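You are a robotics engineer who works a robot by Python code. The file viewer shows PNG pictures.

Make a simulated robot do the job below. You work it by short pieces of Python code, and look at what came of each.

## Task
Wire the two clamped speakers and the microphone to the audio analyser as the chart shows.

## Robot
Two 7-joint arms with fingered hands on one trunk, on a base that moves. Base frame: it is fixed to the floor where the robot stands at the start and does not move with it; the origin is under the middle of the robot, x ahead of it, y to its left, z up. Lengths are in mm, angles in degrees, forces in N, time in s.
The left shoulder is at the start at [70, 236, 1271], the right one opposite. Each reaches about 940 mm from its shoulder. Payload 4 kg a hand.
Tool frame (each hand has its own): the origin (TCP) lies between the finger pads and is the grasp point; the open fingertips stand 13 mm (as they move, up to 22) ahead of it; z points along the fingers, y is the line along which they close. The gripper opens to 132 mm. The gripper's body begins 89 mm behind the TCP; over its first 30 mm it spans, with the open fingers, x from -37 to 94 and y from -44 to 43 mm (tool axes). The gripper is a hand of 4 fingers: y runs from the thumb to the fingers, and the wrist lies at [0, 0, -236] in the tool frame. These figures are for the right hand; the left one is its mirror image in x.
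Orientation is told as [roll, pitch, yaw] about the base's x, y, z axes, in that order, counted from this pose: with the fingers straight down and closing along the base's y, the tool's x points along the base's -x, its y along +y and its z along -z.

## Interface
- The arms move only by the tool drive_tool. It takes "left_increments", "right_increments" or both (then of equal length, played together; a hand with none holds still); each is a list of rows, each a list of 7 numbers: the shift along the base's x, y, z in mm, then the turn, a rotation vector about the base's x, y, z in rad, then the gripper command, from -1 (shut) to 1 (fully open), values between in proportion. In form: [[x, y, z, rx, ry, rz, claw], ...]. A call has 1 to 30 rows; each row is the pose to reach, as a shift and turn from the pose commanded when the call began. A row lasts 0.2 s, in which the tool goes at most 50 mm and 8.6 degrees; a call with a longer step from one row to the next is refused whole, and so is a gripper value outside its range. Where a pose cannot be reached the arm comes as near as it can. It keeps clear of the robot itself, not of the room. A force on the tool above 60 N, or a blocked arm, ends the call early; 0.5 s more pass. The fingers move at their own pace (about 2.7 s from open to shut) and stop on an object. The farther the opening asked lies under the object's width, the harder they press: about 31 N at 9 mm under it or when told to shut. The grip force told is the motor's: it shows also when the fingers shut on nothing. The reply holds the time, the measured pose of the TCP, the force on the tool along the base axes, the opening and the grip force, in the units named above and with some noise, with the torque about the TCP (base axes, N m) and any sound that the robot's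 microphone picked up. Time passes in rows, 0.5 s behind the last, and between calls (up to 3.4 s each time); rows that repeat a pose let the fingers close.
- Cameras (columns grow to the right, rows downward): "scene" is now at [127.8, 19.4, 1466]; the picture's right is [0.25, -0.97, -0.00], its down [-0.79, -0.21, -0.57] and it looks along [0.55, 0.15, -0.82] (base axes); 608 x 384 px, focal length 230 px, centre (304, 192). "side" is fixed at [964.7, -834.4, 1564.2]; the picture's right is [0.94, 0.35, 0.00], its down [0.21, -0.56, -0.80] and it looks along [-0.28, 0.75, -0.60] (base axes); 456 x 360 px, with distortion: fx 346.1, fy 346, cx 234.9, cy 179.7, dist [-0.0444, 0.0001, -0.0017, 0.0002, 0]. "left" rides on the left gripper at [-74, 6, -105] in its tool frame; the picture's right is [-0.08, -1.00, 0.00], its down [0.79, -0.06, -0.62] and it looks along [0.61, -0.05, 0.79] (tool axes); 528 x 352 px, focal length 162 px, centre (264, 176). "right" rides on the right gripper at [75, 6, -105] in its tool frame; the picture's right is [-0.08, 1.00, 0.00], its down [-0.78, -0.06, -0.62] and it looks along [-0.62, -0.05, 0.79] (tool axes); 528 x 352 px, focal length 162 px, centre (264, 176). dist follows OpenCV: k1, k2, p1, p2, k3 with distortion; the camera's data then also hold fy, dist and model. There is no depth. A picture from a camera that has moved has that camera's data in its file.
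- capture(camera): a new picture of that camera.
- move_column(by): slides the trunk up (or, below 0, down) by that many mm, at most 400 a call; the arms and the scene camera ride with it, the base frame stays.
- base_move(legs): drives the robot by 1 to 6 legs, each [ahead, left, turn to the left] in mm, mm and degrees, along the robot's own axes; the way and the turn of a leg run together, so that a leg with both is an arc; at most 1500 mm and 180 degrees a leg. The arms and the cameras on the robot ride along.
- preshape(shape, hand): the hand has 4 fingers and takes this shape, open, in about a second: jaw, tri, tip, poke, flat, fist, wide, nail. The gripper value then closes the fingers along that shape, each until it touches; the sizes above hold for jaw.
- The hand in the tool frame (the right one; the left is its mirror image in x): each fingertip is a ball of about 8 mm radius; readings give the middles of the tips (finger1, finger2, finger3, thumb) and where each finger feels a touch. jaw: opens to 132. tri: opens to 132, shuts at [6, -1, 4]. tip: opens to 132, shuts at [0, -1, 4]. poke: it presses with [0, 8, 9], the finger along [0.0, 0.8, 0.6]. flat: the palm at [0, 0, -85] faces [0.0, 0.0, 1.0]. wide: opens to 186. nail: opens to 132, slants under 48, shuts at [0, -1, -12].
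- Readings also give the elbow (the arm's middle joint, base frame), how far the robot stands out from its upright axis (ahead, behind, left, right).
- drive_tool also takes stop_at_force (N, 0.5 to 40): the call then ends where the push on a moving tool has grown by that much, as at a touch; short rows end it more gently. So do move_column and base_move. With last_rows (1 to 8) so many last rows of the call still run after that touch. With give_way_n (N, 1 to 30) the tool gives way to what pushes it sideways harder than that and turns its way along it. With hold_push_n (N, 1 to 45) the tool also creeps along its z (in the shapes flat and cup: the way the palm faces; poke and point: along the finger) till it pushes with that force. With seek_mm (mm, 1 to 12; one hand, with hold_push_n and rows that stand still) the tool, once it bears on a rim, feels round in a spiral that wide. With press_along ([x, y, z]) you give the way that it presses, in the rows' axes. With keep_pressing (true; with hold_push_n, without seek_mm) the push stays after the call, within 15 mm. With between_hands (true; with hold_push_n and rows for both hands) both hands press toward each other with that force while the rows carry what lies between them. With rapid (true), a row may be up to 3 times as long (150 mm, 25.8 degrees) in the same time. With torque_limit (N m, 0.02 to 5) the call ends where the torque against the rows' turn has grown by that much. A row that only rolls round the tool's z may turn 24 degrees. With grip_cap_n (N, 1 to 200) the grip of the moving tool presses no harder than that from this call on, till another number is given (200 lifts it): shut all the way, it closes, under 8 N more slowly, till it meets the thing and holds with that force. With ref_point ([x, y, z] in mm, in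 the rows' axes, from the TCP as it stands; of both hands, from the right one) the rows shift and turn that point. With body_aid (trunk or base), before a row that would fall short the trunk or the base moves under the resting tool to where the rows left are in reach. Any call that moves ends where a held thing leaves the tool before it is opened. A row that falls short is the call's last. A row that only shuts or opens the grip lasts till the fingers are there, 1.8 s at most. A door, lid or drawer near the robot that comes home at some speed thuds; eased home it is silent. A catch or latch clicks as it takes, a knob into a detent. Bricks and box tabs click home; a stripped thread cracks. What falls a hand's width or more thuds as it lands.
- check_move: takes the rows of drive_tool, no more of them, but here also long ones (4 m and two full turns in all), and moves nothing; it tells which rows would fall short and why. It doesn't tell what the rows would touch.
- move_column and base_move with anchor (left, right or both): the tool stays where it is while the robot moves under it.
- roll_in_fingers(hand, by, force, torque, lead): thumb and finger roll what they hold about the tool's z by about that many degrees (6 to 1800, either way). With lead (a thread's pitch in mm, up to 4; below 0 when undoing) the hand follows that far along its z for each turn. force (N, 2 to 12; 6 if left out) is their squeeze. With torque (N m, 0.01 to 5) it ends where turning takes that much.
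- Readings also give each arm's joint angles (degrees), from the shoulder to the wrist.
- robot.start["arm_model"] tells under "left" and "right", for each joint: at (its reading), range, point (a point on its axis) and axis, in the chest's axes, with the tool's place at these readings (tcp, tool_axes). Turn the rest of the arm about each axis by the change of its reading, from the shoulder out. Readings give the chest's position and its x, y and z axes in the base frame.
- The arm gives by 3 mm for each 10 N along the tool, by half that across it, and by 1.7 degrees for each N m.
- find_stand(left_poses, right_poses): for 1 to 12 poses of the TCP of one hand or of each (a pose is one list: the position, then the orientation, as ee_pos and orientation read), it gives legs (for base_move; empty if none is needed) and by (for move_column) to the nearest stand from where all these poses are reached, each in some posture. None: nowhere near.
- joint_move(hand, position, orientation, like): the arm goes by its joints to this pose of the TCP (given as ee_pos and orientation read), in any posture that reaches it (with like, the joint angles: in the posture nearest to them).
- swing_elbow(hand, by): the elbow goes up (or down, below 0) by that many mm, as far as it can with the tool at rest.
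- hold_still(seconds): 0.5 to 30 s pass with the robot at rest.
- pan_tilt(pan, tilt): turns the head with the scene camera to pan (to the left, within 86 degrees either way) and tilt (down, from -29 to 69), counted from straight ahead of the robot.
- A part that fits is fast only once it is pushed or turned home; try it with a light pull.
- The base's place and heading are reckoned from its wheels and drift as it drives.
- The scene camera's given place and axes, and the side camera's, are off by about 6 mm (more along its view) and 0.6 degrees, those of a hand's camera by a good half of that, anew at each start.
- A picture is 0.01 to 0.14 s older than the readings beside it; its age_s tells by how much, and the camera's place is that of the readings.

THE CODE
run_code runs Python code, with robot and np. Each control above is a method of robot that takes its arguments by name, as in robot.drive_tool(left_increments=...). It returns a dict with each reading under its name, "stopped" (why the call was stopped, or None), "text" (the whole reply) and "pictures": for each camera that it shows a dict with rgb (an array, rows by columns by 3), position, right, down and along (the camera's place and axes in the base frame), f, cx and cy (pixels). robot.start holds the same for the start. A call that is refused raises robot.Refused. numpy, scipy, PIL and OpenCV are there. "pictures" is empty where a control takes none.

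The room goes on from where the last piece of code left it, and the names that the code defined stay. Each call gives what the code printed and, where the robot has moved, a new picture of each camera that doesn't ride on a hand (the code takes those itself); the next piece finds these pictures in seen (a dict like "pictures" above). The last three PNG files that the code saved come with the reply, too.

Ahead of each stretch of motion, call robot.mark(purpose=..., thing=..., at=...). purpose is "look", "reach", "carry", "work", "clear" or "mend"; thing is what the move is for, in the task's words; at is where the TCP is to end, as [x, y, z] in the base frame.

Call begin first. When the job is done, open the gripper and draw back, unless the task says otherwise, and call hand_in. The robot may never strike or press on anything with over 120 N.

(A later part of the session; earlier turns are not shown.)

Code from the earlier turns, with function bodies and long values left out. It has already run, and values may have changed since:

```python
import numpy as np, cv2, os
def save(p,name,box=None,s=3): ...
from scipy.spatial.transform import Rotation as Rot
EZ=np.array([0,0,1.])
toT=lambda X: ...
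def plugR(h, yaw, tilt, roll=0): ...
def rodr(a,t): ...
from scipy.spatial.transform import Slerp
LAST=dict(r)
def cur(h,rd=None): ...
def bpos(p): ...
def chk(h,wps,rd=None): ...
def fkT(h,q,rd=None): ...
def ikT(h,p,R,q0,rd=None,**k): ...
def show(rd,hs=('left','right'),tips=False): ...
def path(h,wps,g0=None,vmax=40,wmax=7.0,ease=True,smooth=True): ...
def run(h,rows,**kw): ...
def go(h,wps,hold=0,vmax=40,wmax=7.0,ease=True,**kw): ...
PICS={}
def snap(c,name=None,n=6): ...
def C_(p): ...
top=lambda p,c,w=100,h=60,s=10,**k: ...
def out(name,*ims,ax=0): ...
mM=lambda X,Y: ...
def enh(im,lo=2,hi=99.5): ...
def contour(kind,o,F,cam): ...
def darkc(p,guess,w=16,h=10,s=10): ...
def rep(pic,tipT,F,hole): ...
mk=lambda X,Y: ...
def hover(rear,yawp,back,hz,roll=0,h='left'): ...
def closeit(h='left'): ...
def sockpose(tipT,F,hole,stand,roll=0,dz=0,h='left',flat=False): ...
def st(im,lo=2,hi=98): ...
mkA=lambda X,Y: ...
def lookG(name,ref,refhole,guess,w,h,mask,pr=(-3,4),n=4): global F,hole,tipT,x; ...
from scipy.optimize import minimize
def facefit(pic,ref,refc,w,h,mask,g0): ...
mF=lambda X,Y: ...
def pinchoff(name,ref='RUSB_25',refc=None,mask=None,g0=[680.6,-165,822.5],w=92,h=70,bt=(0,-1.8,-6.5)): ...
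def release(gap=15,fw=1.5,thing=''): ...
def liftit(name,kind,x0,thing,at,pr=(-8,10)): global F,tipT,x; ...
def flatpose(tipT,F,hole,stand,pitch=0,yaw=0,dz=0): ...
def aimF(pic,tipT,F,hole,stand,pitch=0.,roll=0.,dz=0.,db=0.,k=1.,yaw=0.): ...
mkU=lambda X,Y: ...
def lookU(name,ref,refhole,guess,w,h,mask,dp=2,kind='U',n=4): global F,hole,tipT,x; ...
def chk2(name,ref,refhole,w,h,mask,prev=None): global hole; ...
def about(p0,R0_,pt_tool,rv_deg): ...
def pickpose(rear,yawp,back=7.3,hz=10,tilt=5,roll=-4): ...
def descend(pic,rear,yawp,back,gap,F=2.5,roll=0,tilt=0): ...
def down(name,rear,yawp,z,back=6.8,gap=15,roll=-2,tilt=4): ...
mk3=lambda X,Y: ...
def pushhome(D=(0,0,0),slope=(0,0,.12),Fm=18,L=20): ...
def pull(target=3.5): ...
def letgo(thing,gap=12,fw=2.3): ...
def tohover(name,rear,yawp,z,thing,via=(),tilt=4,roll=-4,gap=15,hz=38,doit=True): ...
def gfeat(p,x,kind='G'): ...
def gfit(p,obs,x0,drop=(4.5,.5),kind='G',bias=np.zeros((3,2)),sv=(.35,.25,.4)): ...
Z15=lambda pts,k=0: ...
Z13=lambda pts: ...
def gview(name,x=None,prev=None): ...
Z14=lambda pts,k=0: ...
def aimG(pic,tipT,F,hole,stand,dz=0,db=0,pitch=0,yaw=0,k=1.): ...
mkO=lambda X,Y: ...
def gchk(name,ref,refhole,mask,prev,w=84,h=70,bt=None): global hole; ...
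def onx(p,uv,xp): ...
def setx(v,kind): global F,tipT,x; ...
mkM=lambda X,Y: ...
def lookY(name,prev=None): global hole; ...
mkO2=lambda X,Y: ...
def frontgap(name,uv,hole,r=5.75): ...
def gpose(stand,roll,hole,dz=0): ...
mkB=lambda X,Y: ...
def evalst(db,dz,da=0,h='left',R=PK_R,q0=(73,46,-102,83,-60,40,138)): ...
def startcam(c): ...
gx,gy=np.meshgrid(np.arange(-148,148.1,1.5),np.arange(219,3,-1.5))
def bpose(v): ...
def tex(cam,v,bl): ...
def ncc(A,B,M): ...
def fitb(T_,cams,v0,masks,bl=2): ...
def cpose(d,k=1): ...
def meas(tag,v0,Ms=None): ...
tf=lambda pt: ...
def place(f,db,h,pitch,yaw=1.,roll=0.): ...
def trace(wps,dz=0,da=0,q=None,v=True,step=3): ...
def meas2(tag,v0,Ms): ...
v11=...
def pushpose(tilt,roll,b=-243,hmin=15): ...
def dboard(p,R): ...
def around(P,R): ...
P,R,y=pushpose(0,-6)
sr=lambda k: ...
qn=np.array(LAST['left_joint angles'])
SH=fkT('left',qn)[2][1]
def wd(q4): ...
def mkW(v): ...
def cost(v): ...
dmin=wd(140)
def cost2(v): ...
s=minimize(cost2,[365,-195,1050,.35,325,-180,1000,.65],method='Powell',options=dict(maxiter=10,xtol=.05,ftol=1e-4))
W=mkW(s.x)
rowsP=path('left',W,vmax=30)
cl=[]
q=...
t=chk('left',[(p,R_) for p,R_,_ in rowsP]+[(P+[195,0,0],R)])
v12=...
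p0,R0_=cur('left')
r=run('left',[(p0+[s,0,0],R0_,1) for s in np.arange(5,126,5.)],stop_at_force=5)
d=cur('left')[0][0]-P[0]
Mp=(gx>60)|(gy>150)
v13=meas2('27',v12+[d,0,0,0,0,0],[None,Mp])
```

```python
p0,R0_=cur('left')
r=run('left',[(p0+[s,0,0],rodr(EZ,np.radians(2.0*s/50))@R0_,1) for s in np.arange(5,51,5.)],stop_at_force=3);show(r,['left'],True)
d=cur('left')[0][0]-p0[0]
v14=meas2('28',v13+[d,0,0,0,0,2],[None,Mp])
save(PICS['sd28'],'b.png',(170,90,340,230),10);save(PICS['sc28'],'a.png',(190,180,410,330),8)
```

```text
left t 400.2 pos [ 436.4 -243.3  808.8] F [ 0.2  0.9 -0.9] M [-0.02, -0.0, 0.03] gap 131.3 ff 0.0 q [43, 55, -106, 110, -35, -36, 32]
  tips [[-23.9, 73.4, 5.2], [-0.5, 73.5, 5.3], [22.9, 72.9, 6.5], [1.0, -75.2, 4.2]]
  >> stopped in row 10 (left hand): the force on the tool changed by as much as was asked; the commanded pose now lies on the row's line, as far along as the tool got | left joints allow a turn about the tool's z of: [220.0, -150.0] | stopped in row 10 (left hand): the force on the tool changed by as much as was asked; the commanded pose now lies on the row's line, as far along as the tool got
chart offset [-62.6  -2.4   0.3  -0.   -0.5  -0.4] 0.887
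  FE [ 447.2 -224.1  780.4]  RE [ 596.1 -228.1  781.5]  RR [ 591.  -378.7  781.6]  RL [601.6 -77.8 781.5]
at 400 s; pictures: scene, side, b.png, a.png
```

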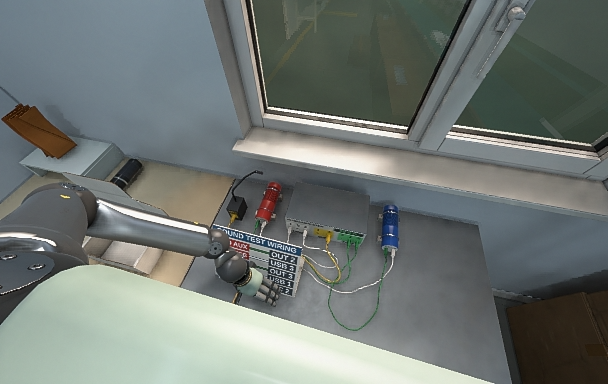

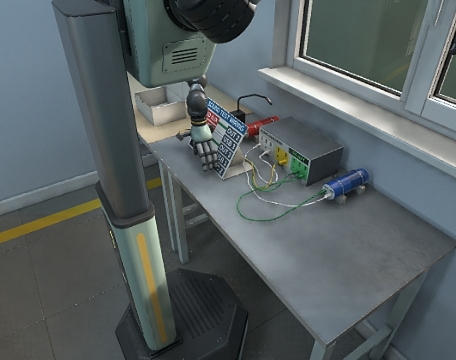

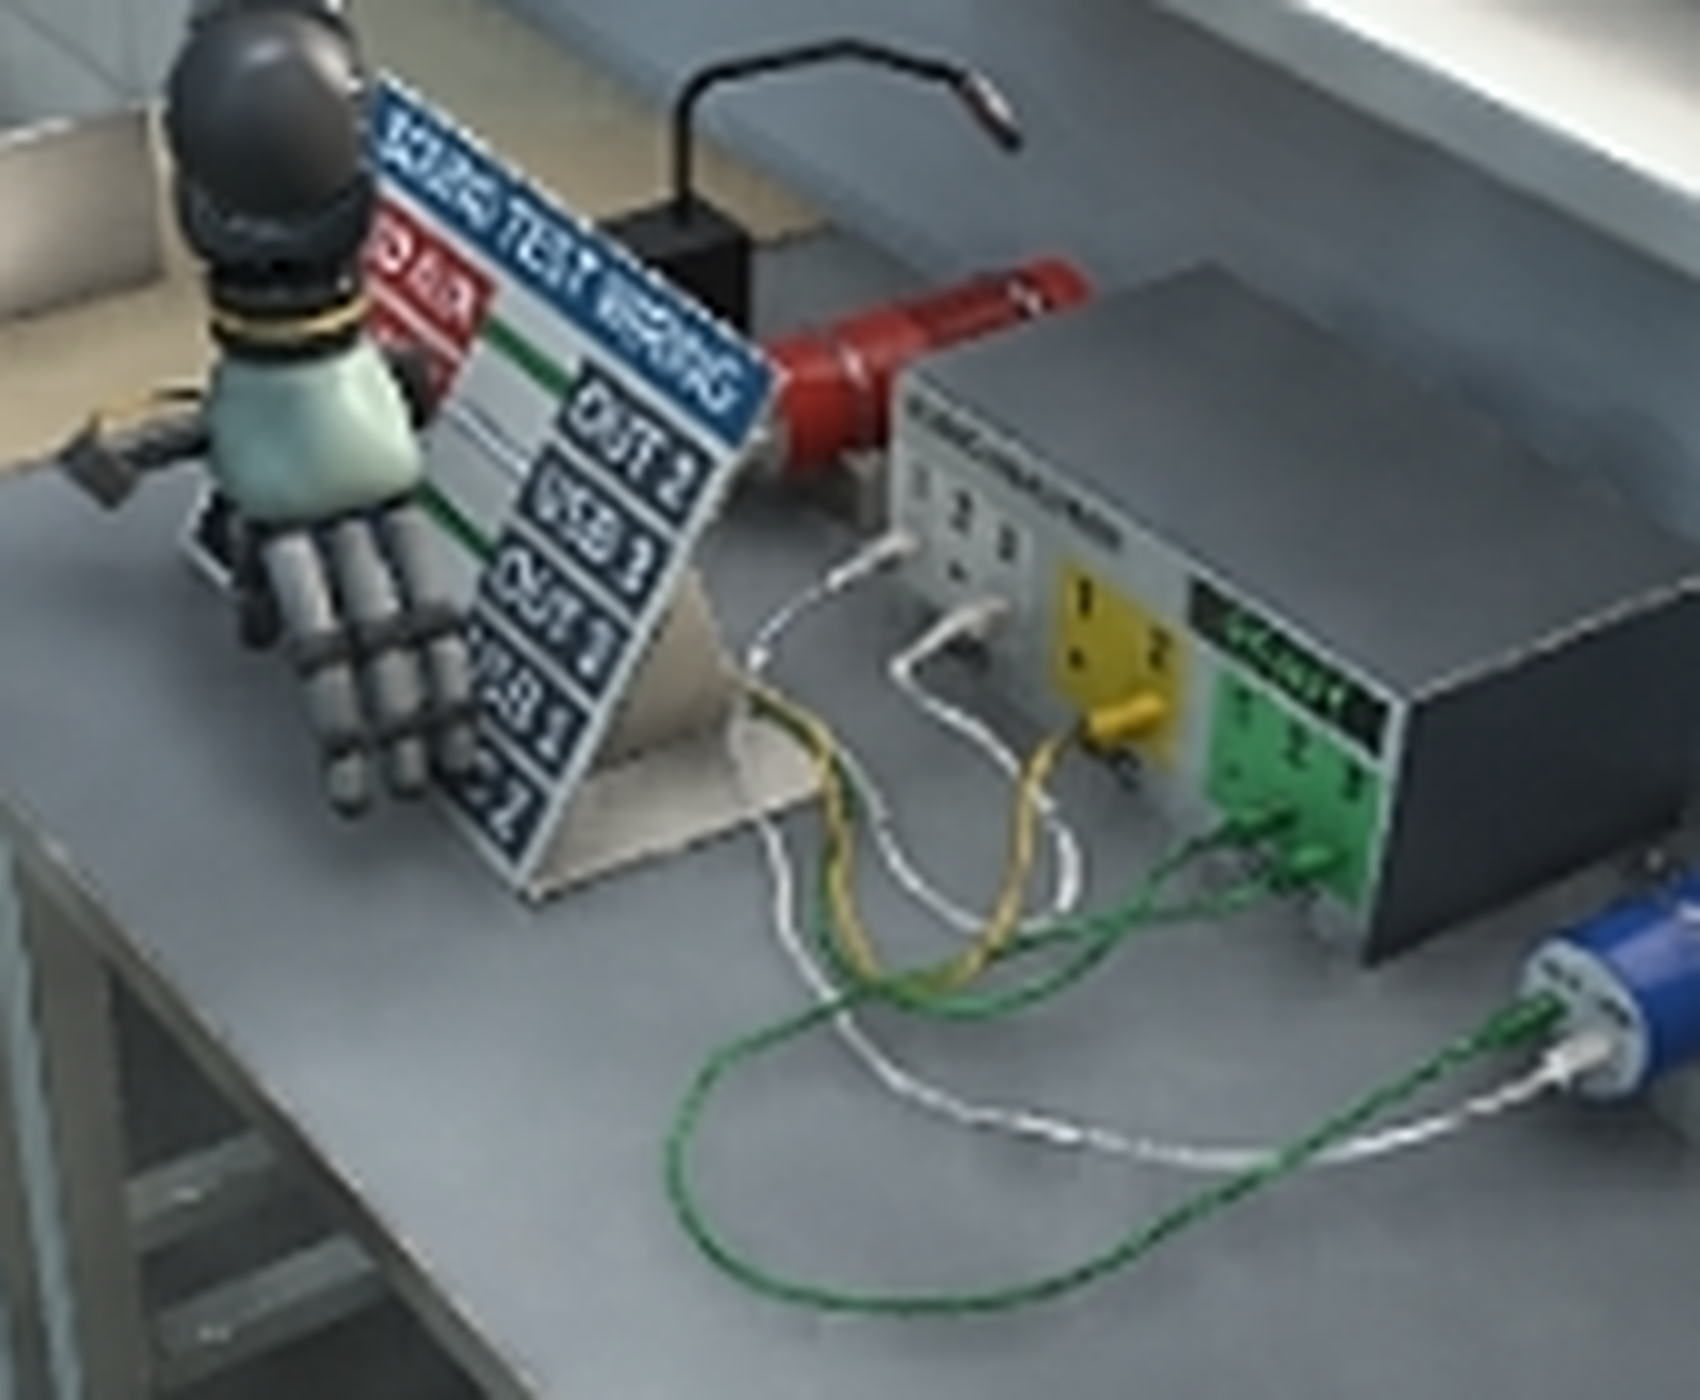

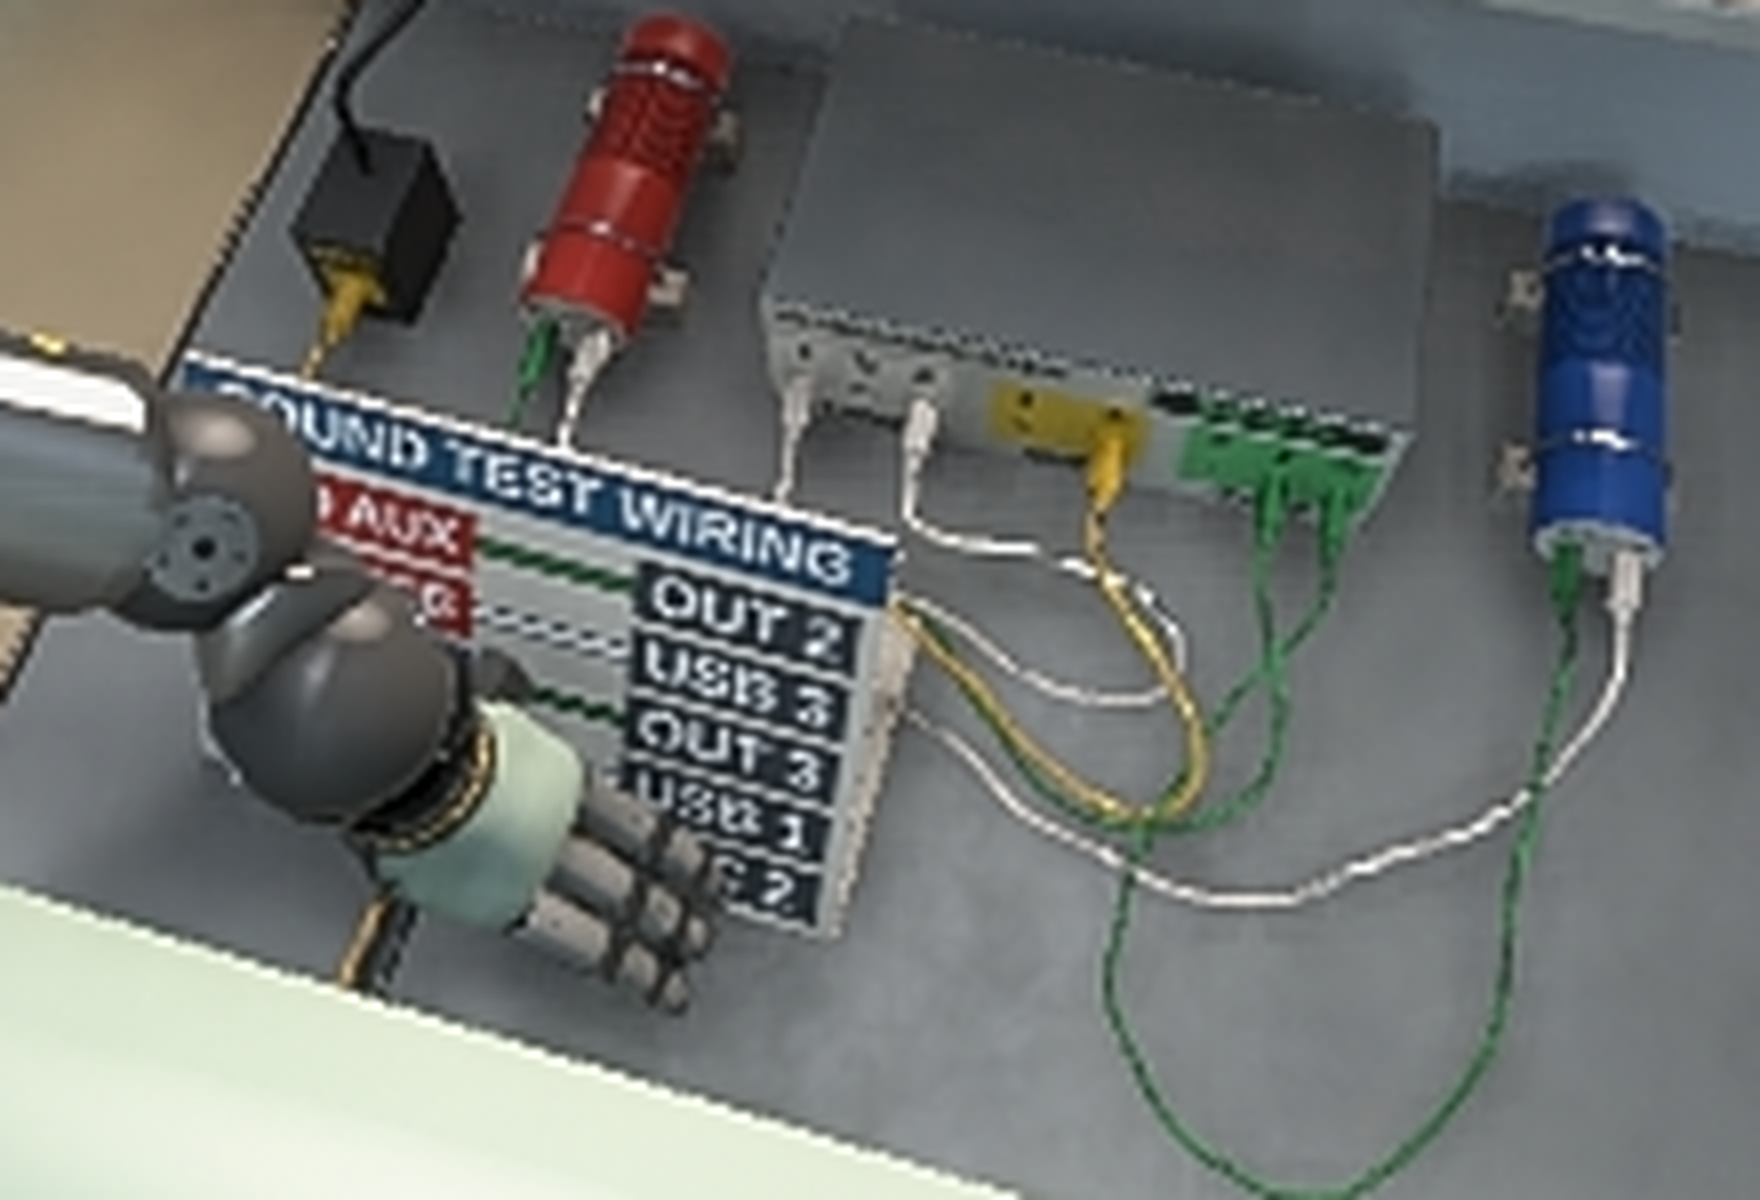

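```python
p0,R0_=cur('left')
r=run('left',[(p0+[s,0,0],R0_,1) for s in np.arange(4,37,4.)],stop_at_force=6);show(r,['left'],True)
d=cur('left')[0][0]-p0[0]
v15=meas2('29',v14+[d-3,0,0,0,0,0],[None,Mp])
save(PICS['sd29'],'b.png',(170,90,340,230),10);save(PICS['sc29'],'a.png',(190,180,410,330),8)
```

```text
left t 402.5 pos [ 469.7 -244.   809.6] F [-2.   0.1  1.8] M [-0.12, 0.04, -0.1] gap 131.9 ff 0.0 q [45, 53, -104, 106, -39, -32, 33]
  tips [[-23.9, 73.4, 5.2], [-0.5, 73.5, 5.3], [22.7, 73.9, 5.1], [0.0, -76.0, 4.4]]
  >> None | left_touch: [-, -, [28.2, 73.4, 7.7], [6.6, -83.3, 10.2]] | left joints allow a turn about the tool's z of: [220.0, -150.0]
chart offset [-31.4  -2.9  -0.2   0.   -0.4  -0.7] 0.86
  FE [ 478.3 -224.1  779.9]  RE [ 627.2 -228.9  780.8]  RR [ 621.3 -379.5  780.7]  RL [633.4 -78.7 781. ]
at 402 s; pictures: scene, side, b.png, a.png
```

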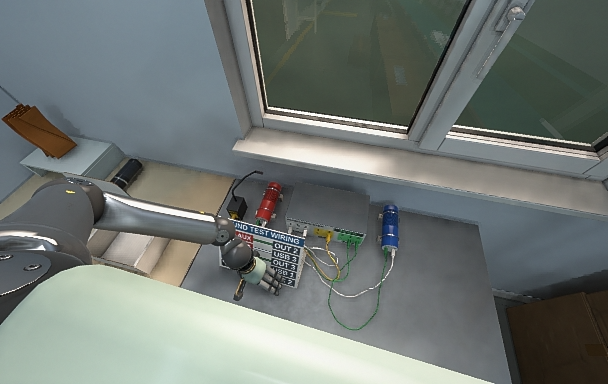

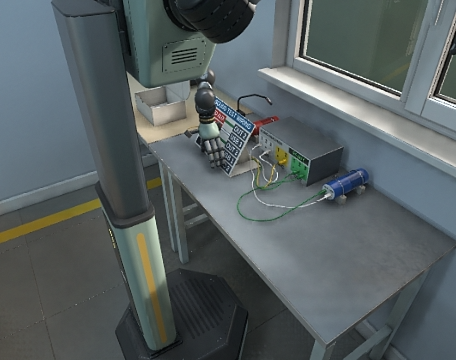

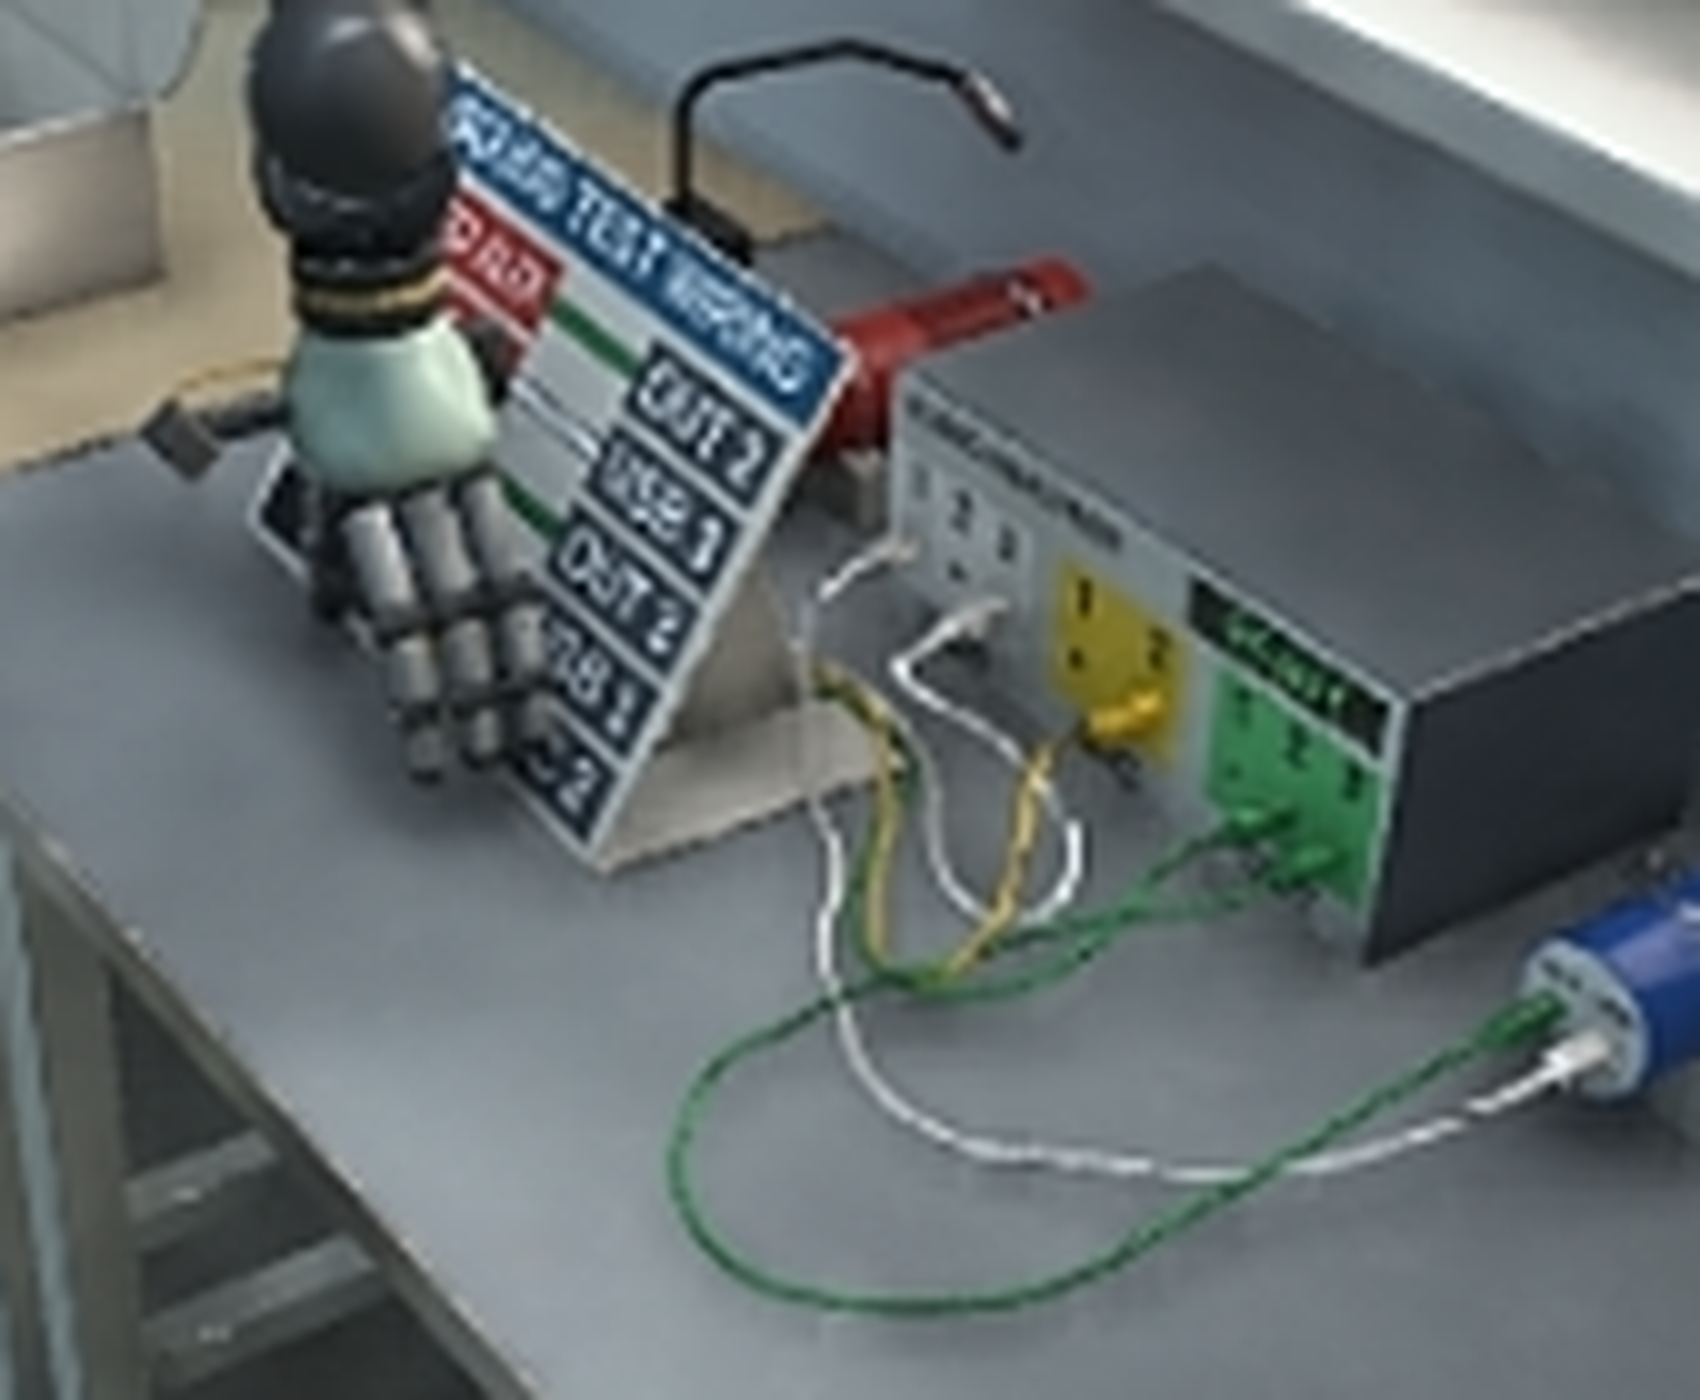

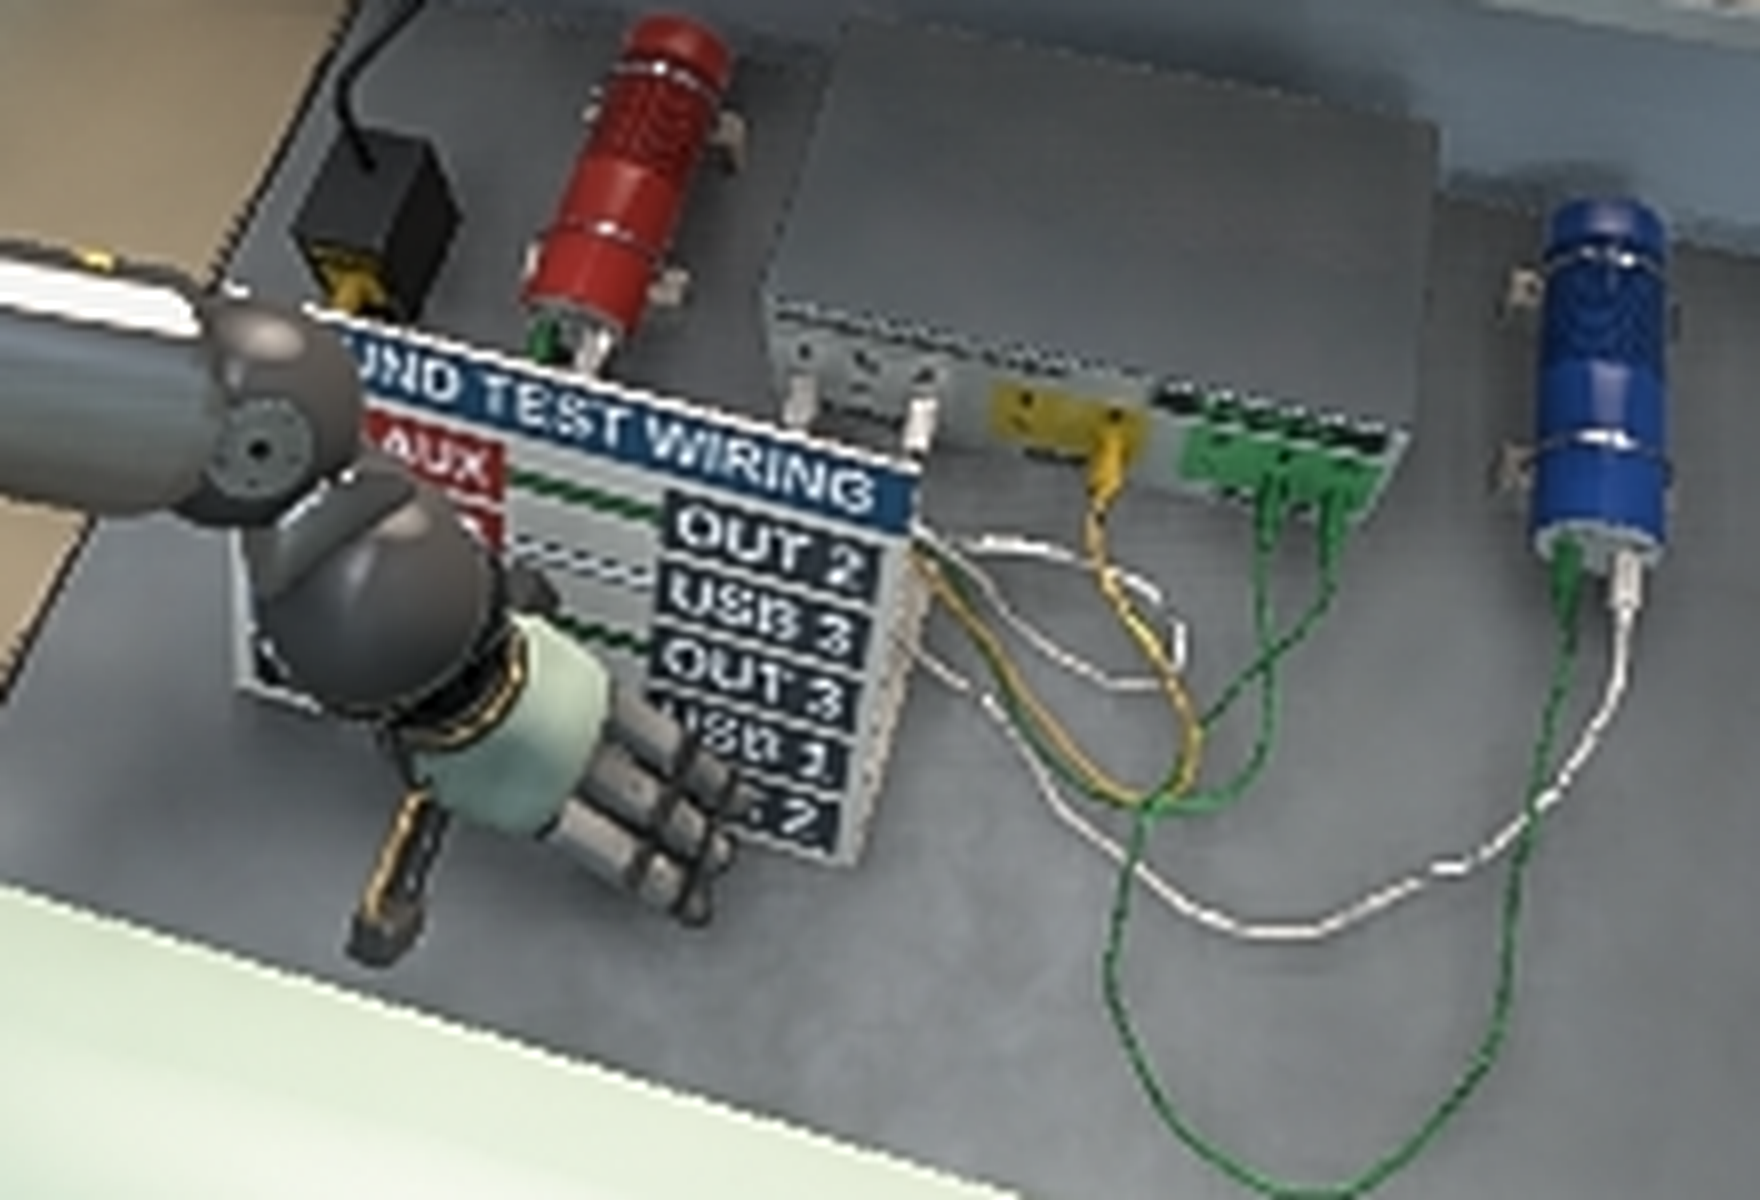

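```python
p0,R0_=cur('left')
robot.mark(purpose='clear',thing='chart',at=bpos(np.array([470,-200,1080.])))
r=go('left',[(p0+[-16,0,14],R0_,1),(p0+[-22,0,60],R0_,1)],vmax=16);show(r,['left'],True)
v16=meas2('30',v15,[None,Mp])
save(PICS['sd30'],'b.png',(170,90,340,230),10)
```

```text
left t 404.7 pos [ 449.  -244.4  868.7] F [ 0.  -0.5 -0.4] M [0.02, 0.02, 0.01] gap 131.9 ff 0.0 q [47, 59, -102, 120, -47, -37, 41]
  tips [[-23.9, 73.4, 5.2], [-0.5, 73.5, 5.3], [23.6, 74.1, 5.2], [0.0, -76.0, 4.4]]
  >> None | left joints allow a turn about the tool's z of: [220.0, -130.0]
chart offset [-31.4  -3.2  -0.1   0.   -0.5  -1. ] 0.874
  FE [ 478.5 -224.2  780. ]  RE [ 627.3 -229.7  781.2]  RR [ 620.7 -380.2  781. ]  RL [634.3 -79.5 781.3]
at 405 s; pictures: scene, side, b.png
```

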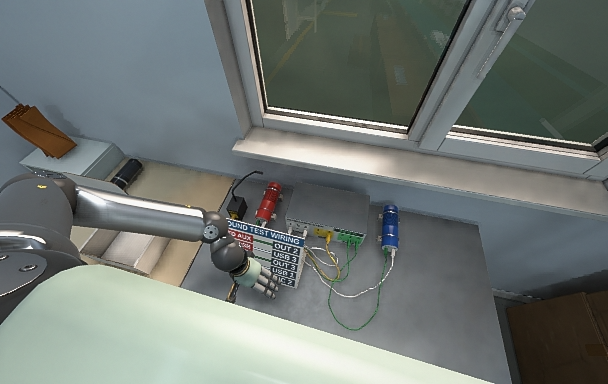

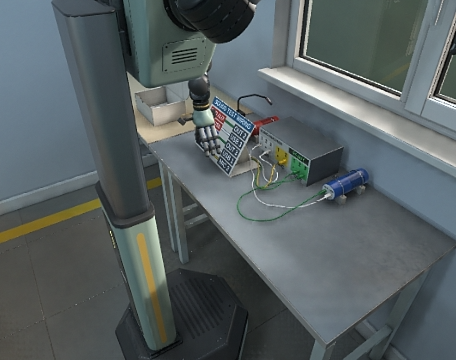

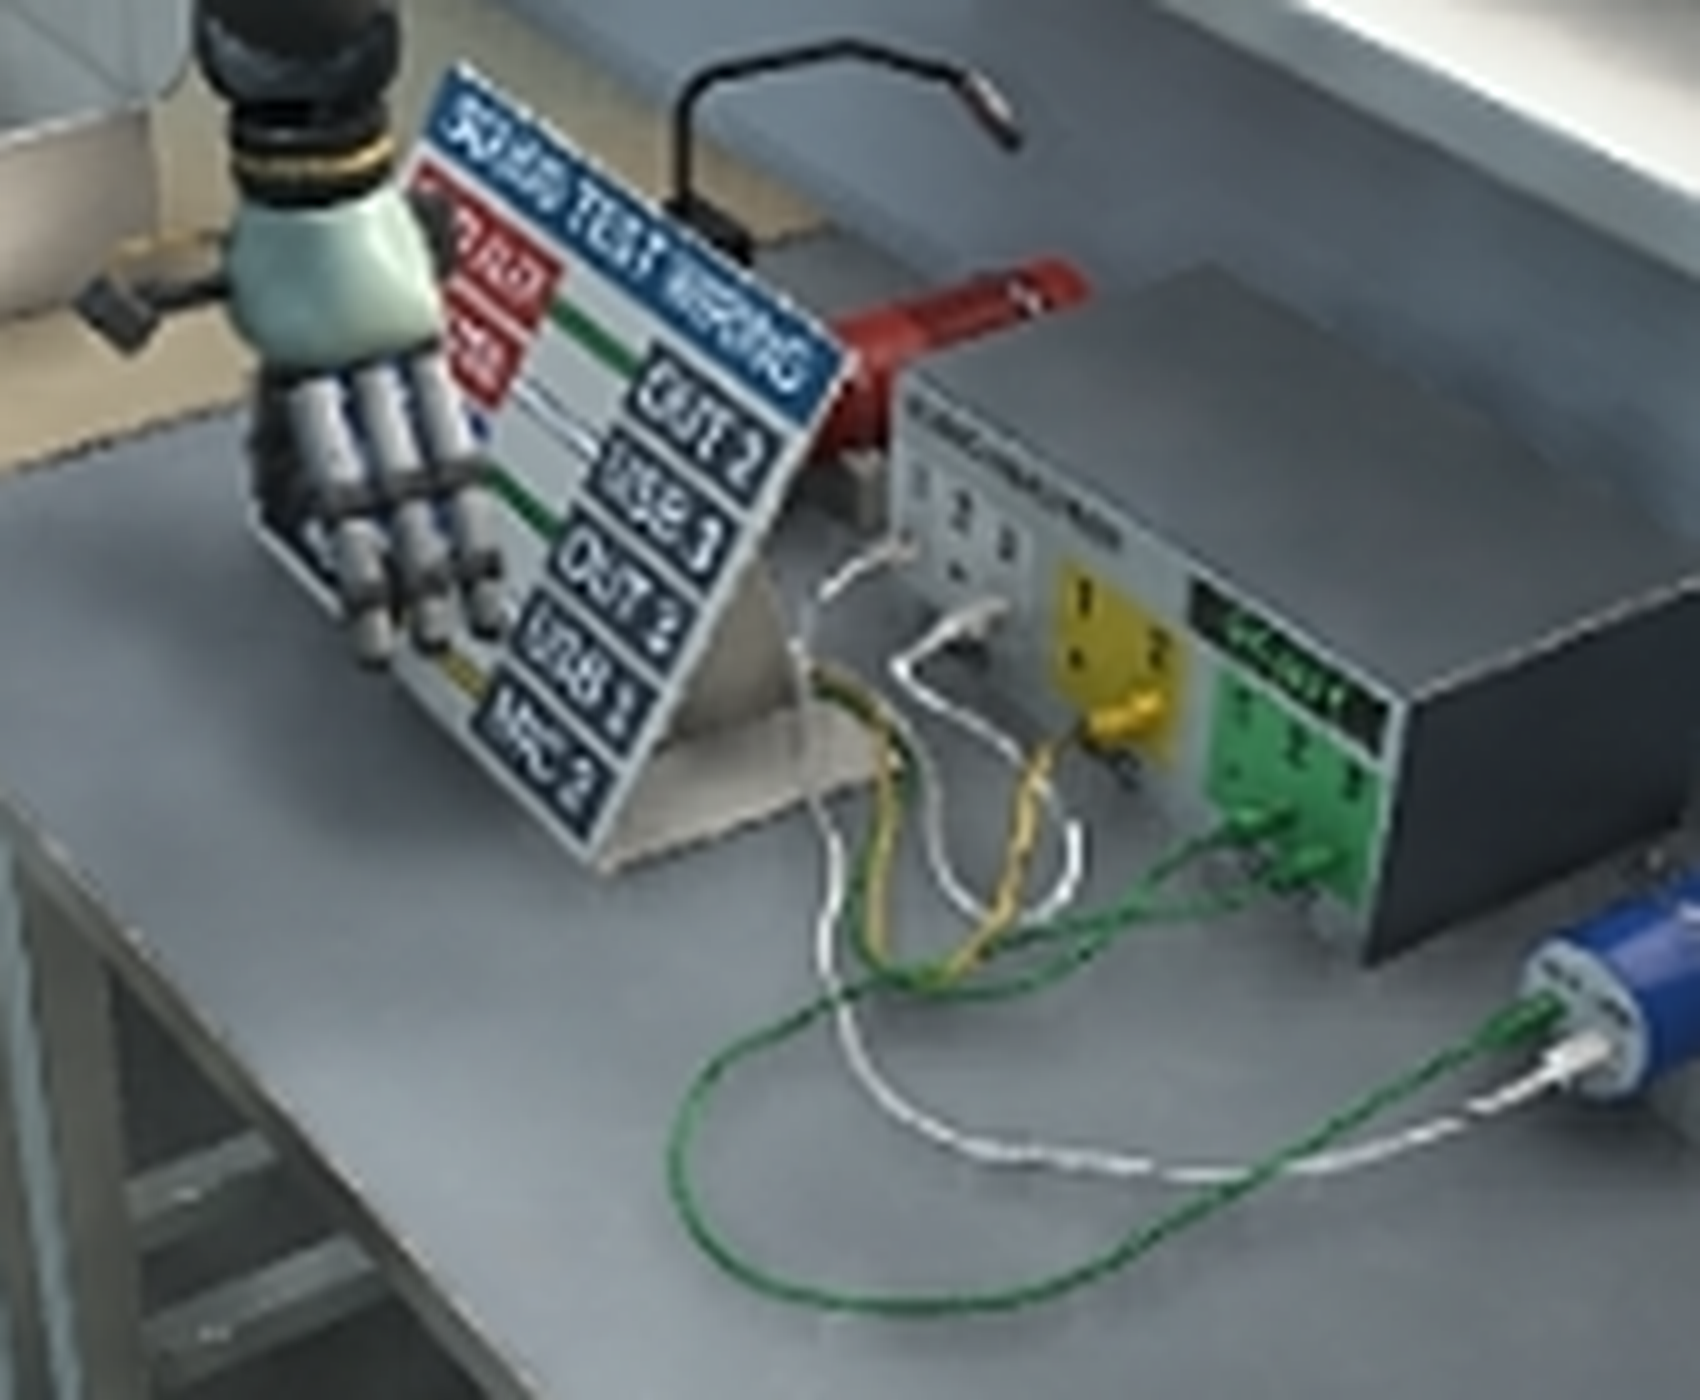

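```python
p0,R0_=cur('left');RL_=plugR('left',0,0,-14)
oB,EB_=bpose(v16)
S_=Slerp([0,1],Rot.from_matrix([R0_,RL_]))
W=[(np.array([490,-238,985.]),S_([.6]).as_matrix()[0],1),(np.array([555,-230,1052.]),RL_,1),(np.array([685,-222,1040.]),RL_,1)]
rows=path('left',W,vmax=34);print([round(dboard(p,R_)) for p,R_,_ in rows])
t=chk('left',[(p,R_) for p,R_,_ in rows]);print(t.split('\nleft fingertips')[0])
if t.startswith('every') and min(dboard(p,R_) for p,R_,_ in rows)>20:
    robot.mark(purpose='look',thing='plugs behind the chart',at=bpos(W[-1][0]))
    r=run('left',rows);show(r,['left']);print('elbow',toT(np.array(r['left_elbow'])))
    pl=snap('left','L31',10);save(pl,'l.png',s=3)
    out('y.png',top(C_(pl),(655,-130,822),190,70,10),top(C_(pl),(655,-370,822),190,70,10))
```

```text
[41, 46, 52, 57, 56, 55, 48, 45, 43, 56, 78, 88]
every row is in reach
left t 407.5 pos [ 686.9 -222.  1039.6] F [ 0.  -0.4 -0.3] M [0.0, 0.01, -0.01] gap 131.8 ff 0.2 q [75, 56, -88, 101, -71, 0, 44]
  >> None | left joints allow a turn about the tool's z of: [220.0, -130.0]
elbow [ 473.    35.8 1398.8]
at 407 s; pictures: scene, side, l.png, y.png
```

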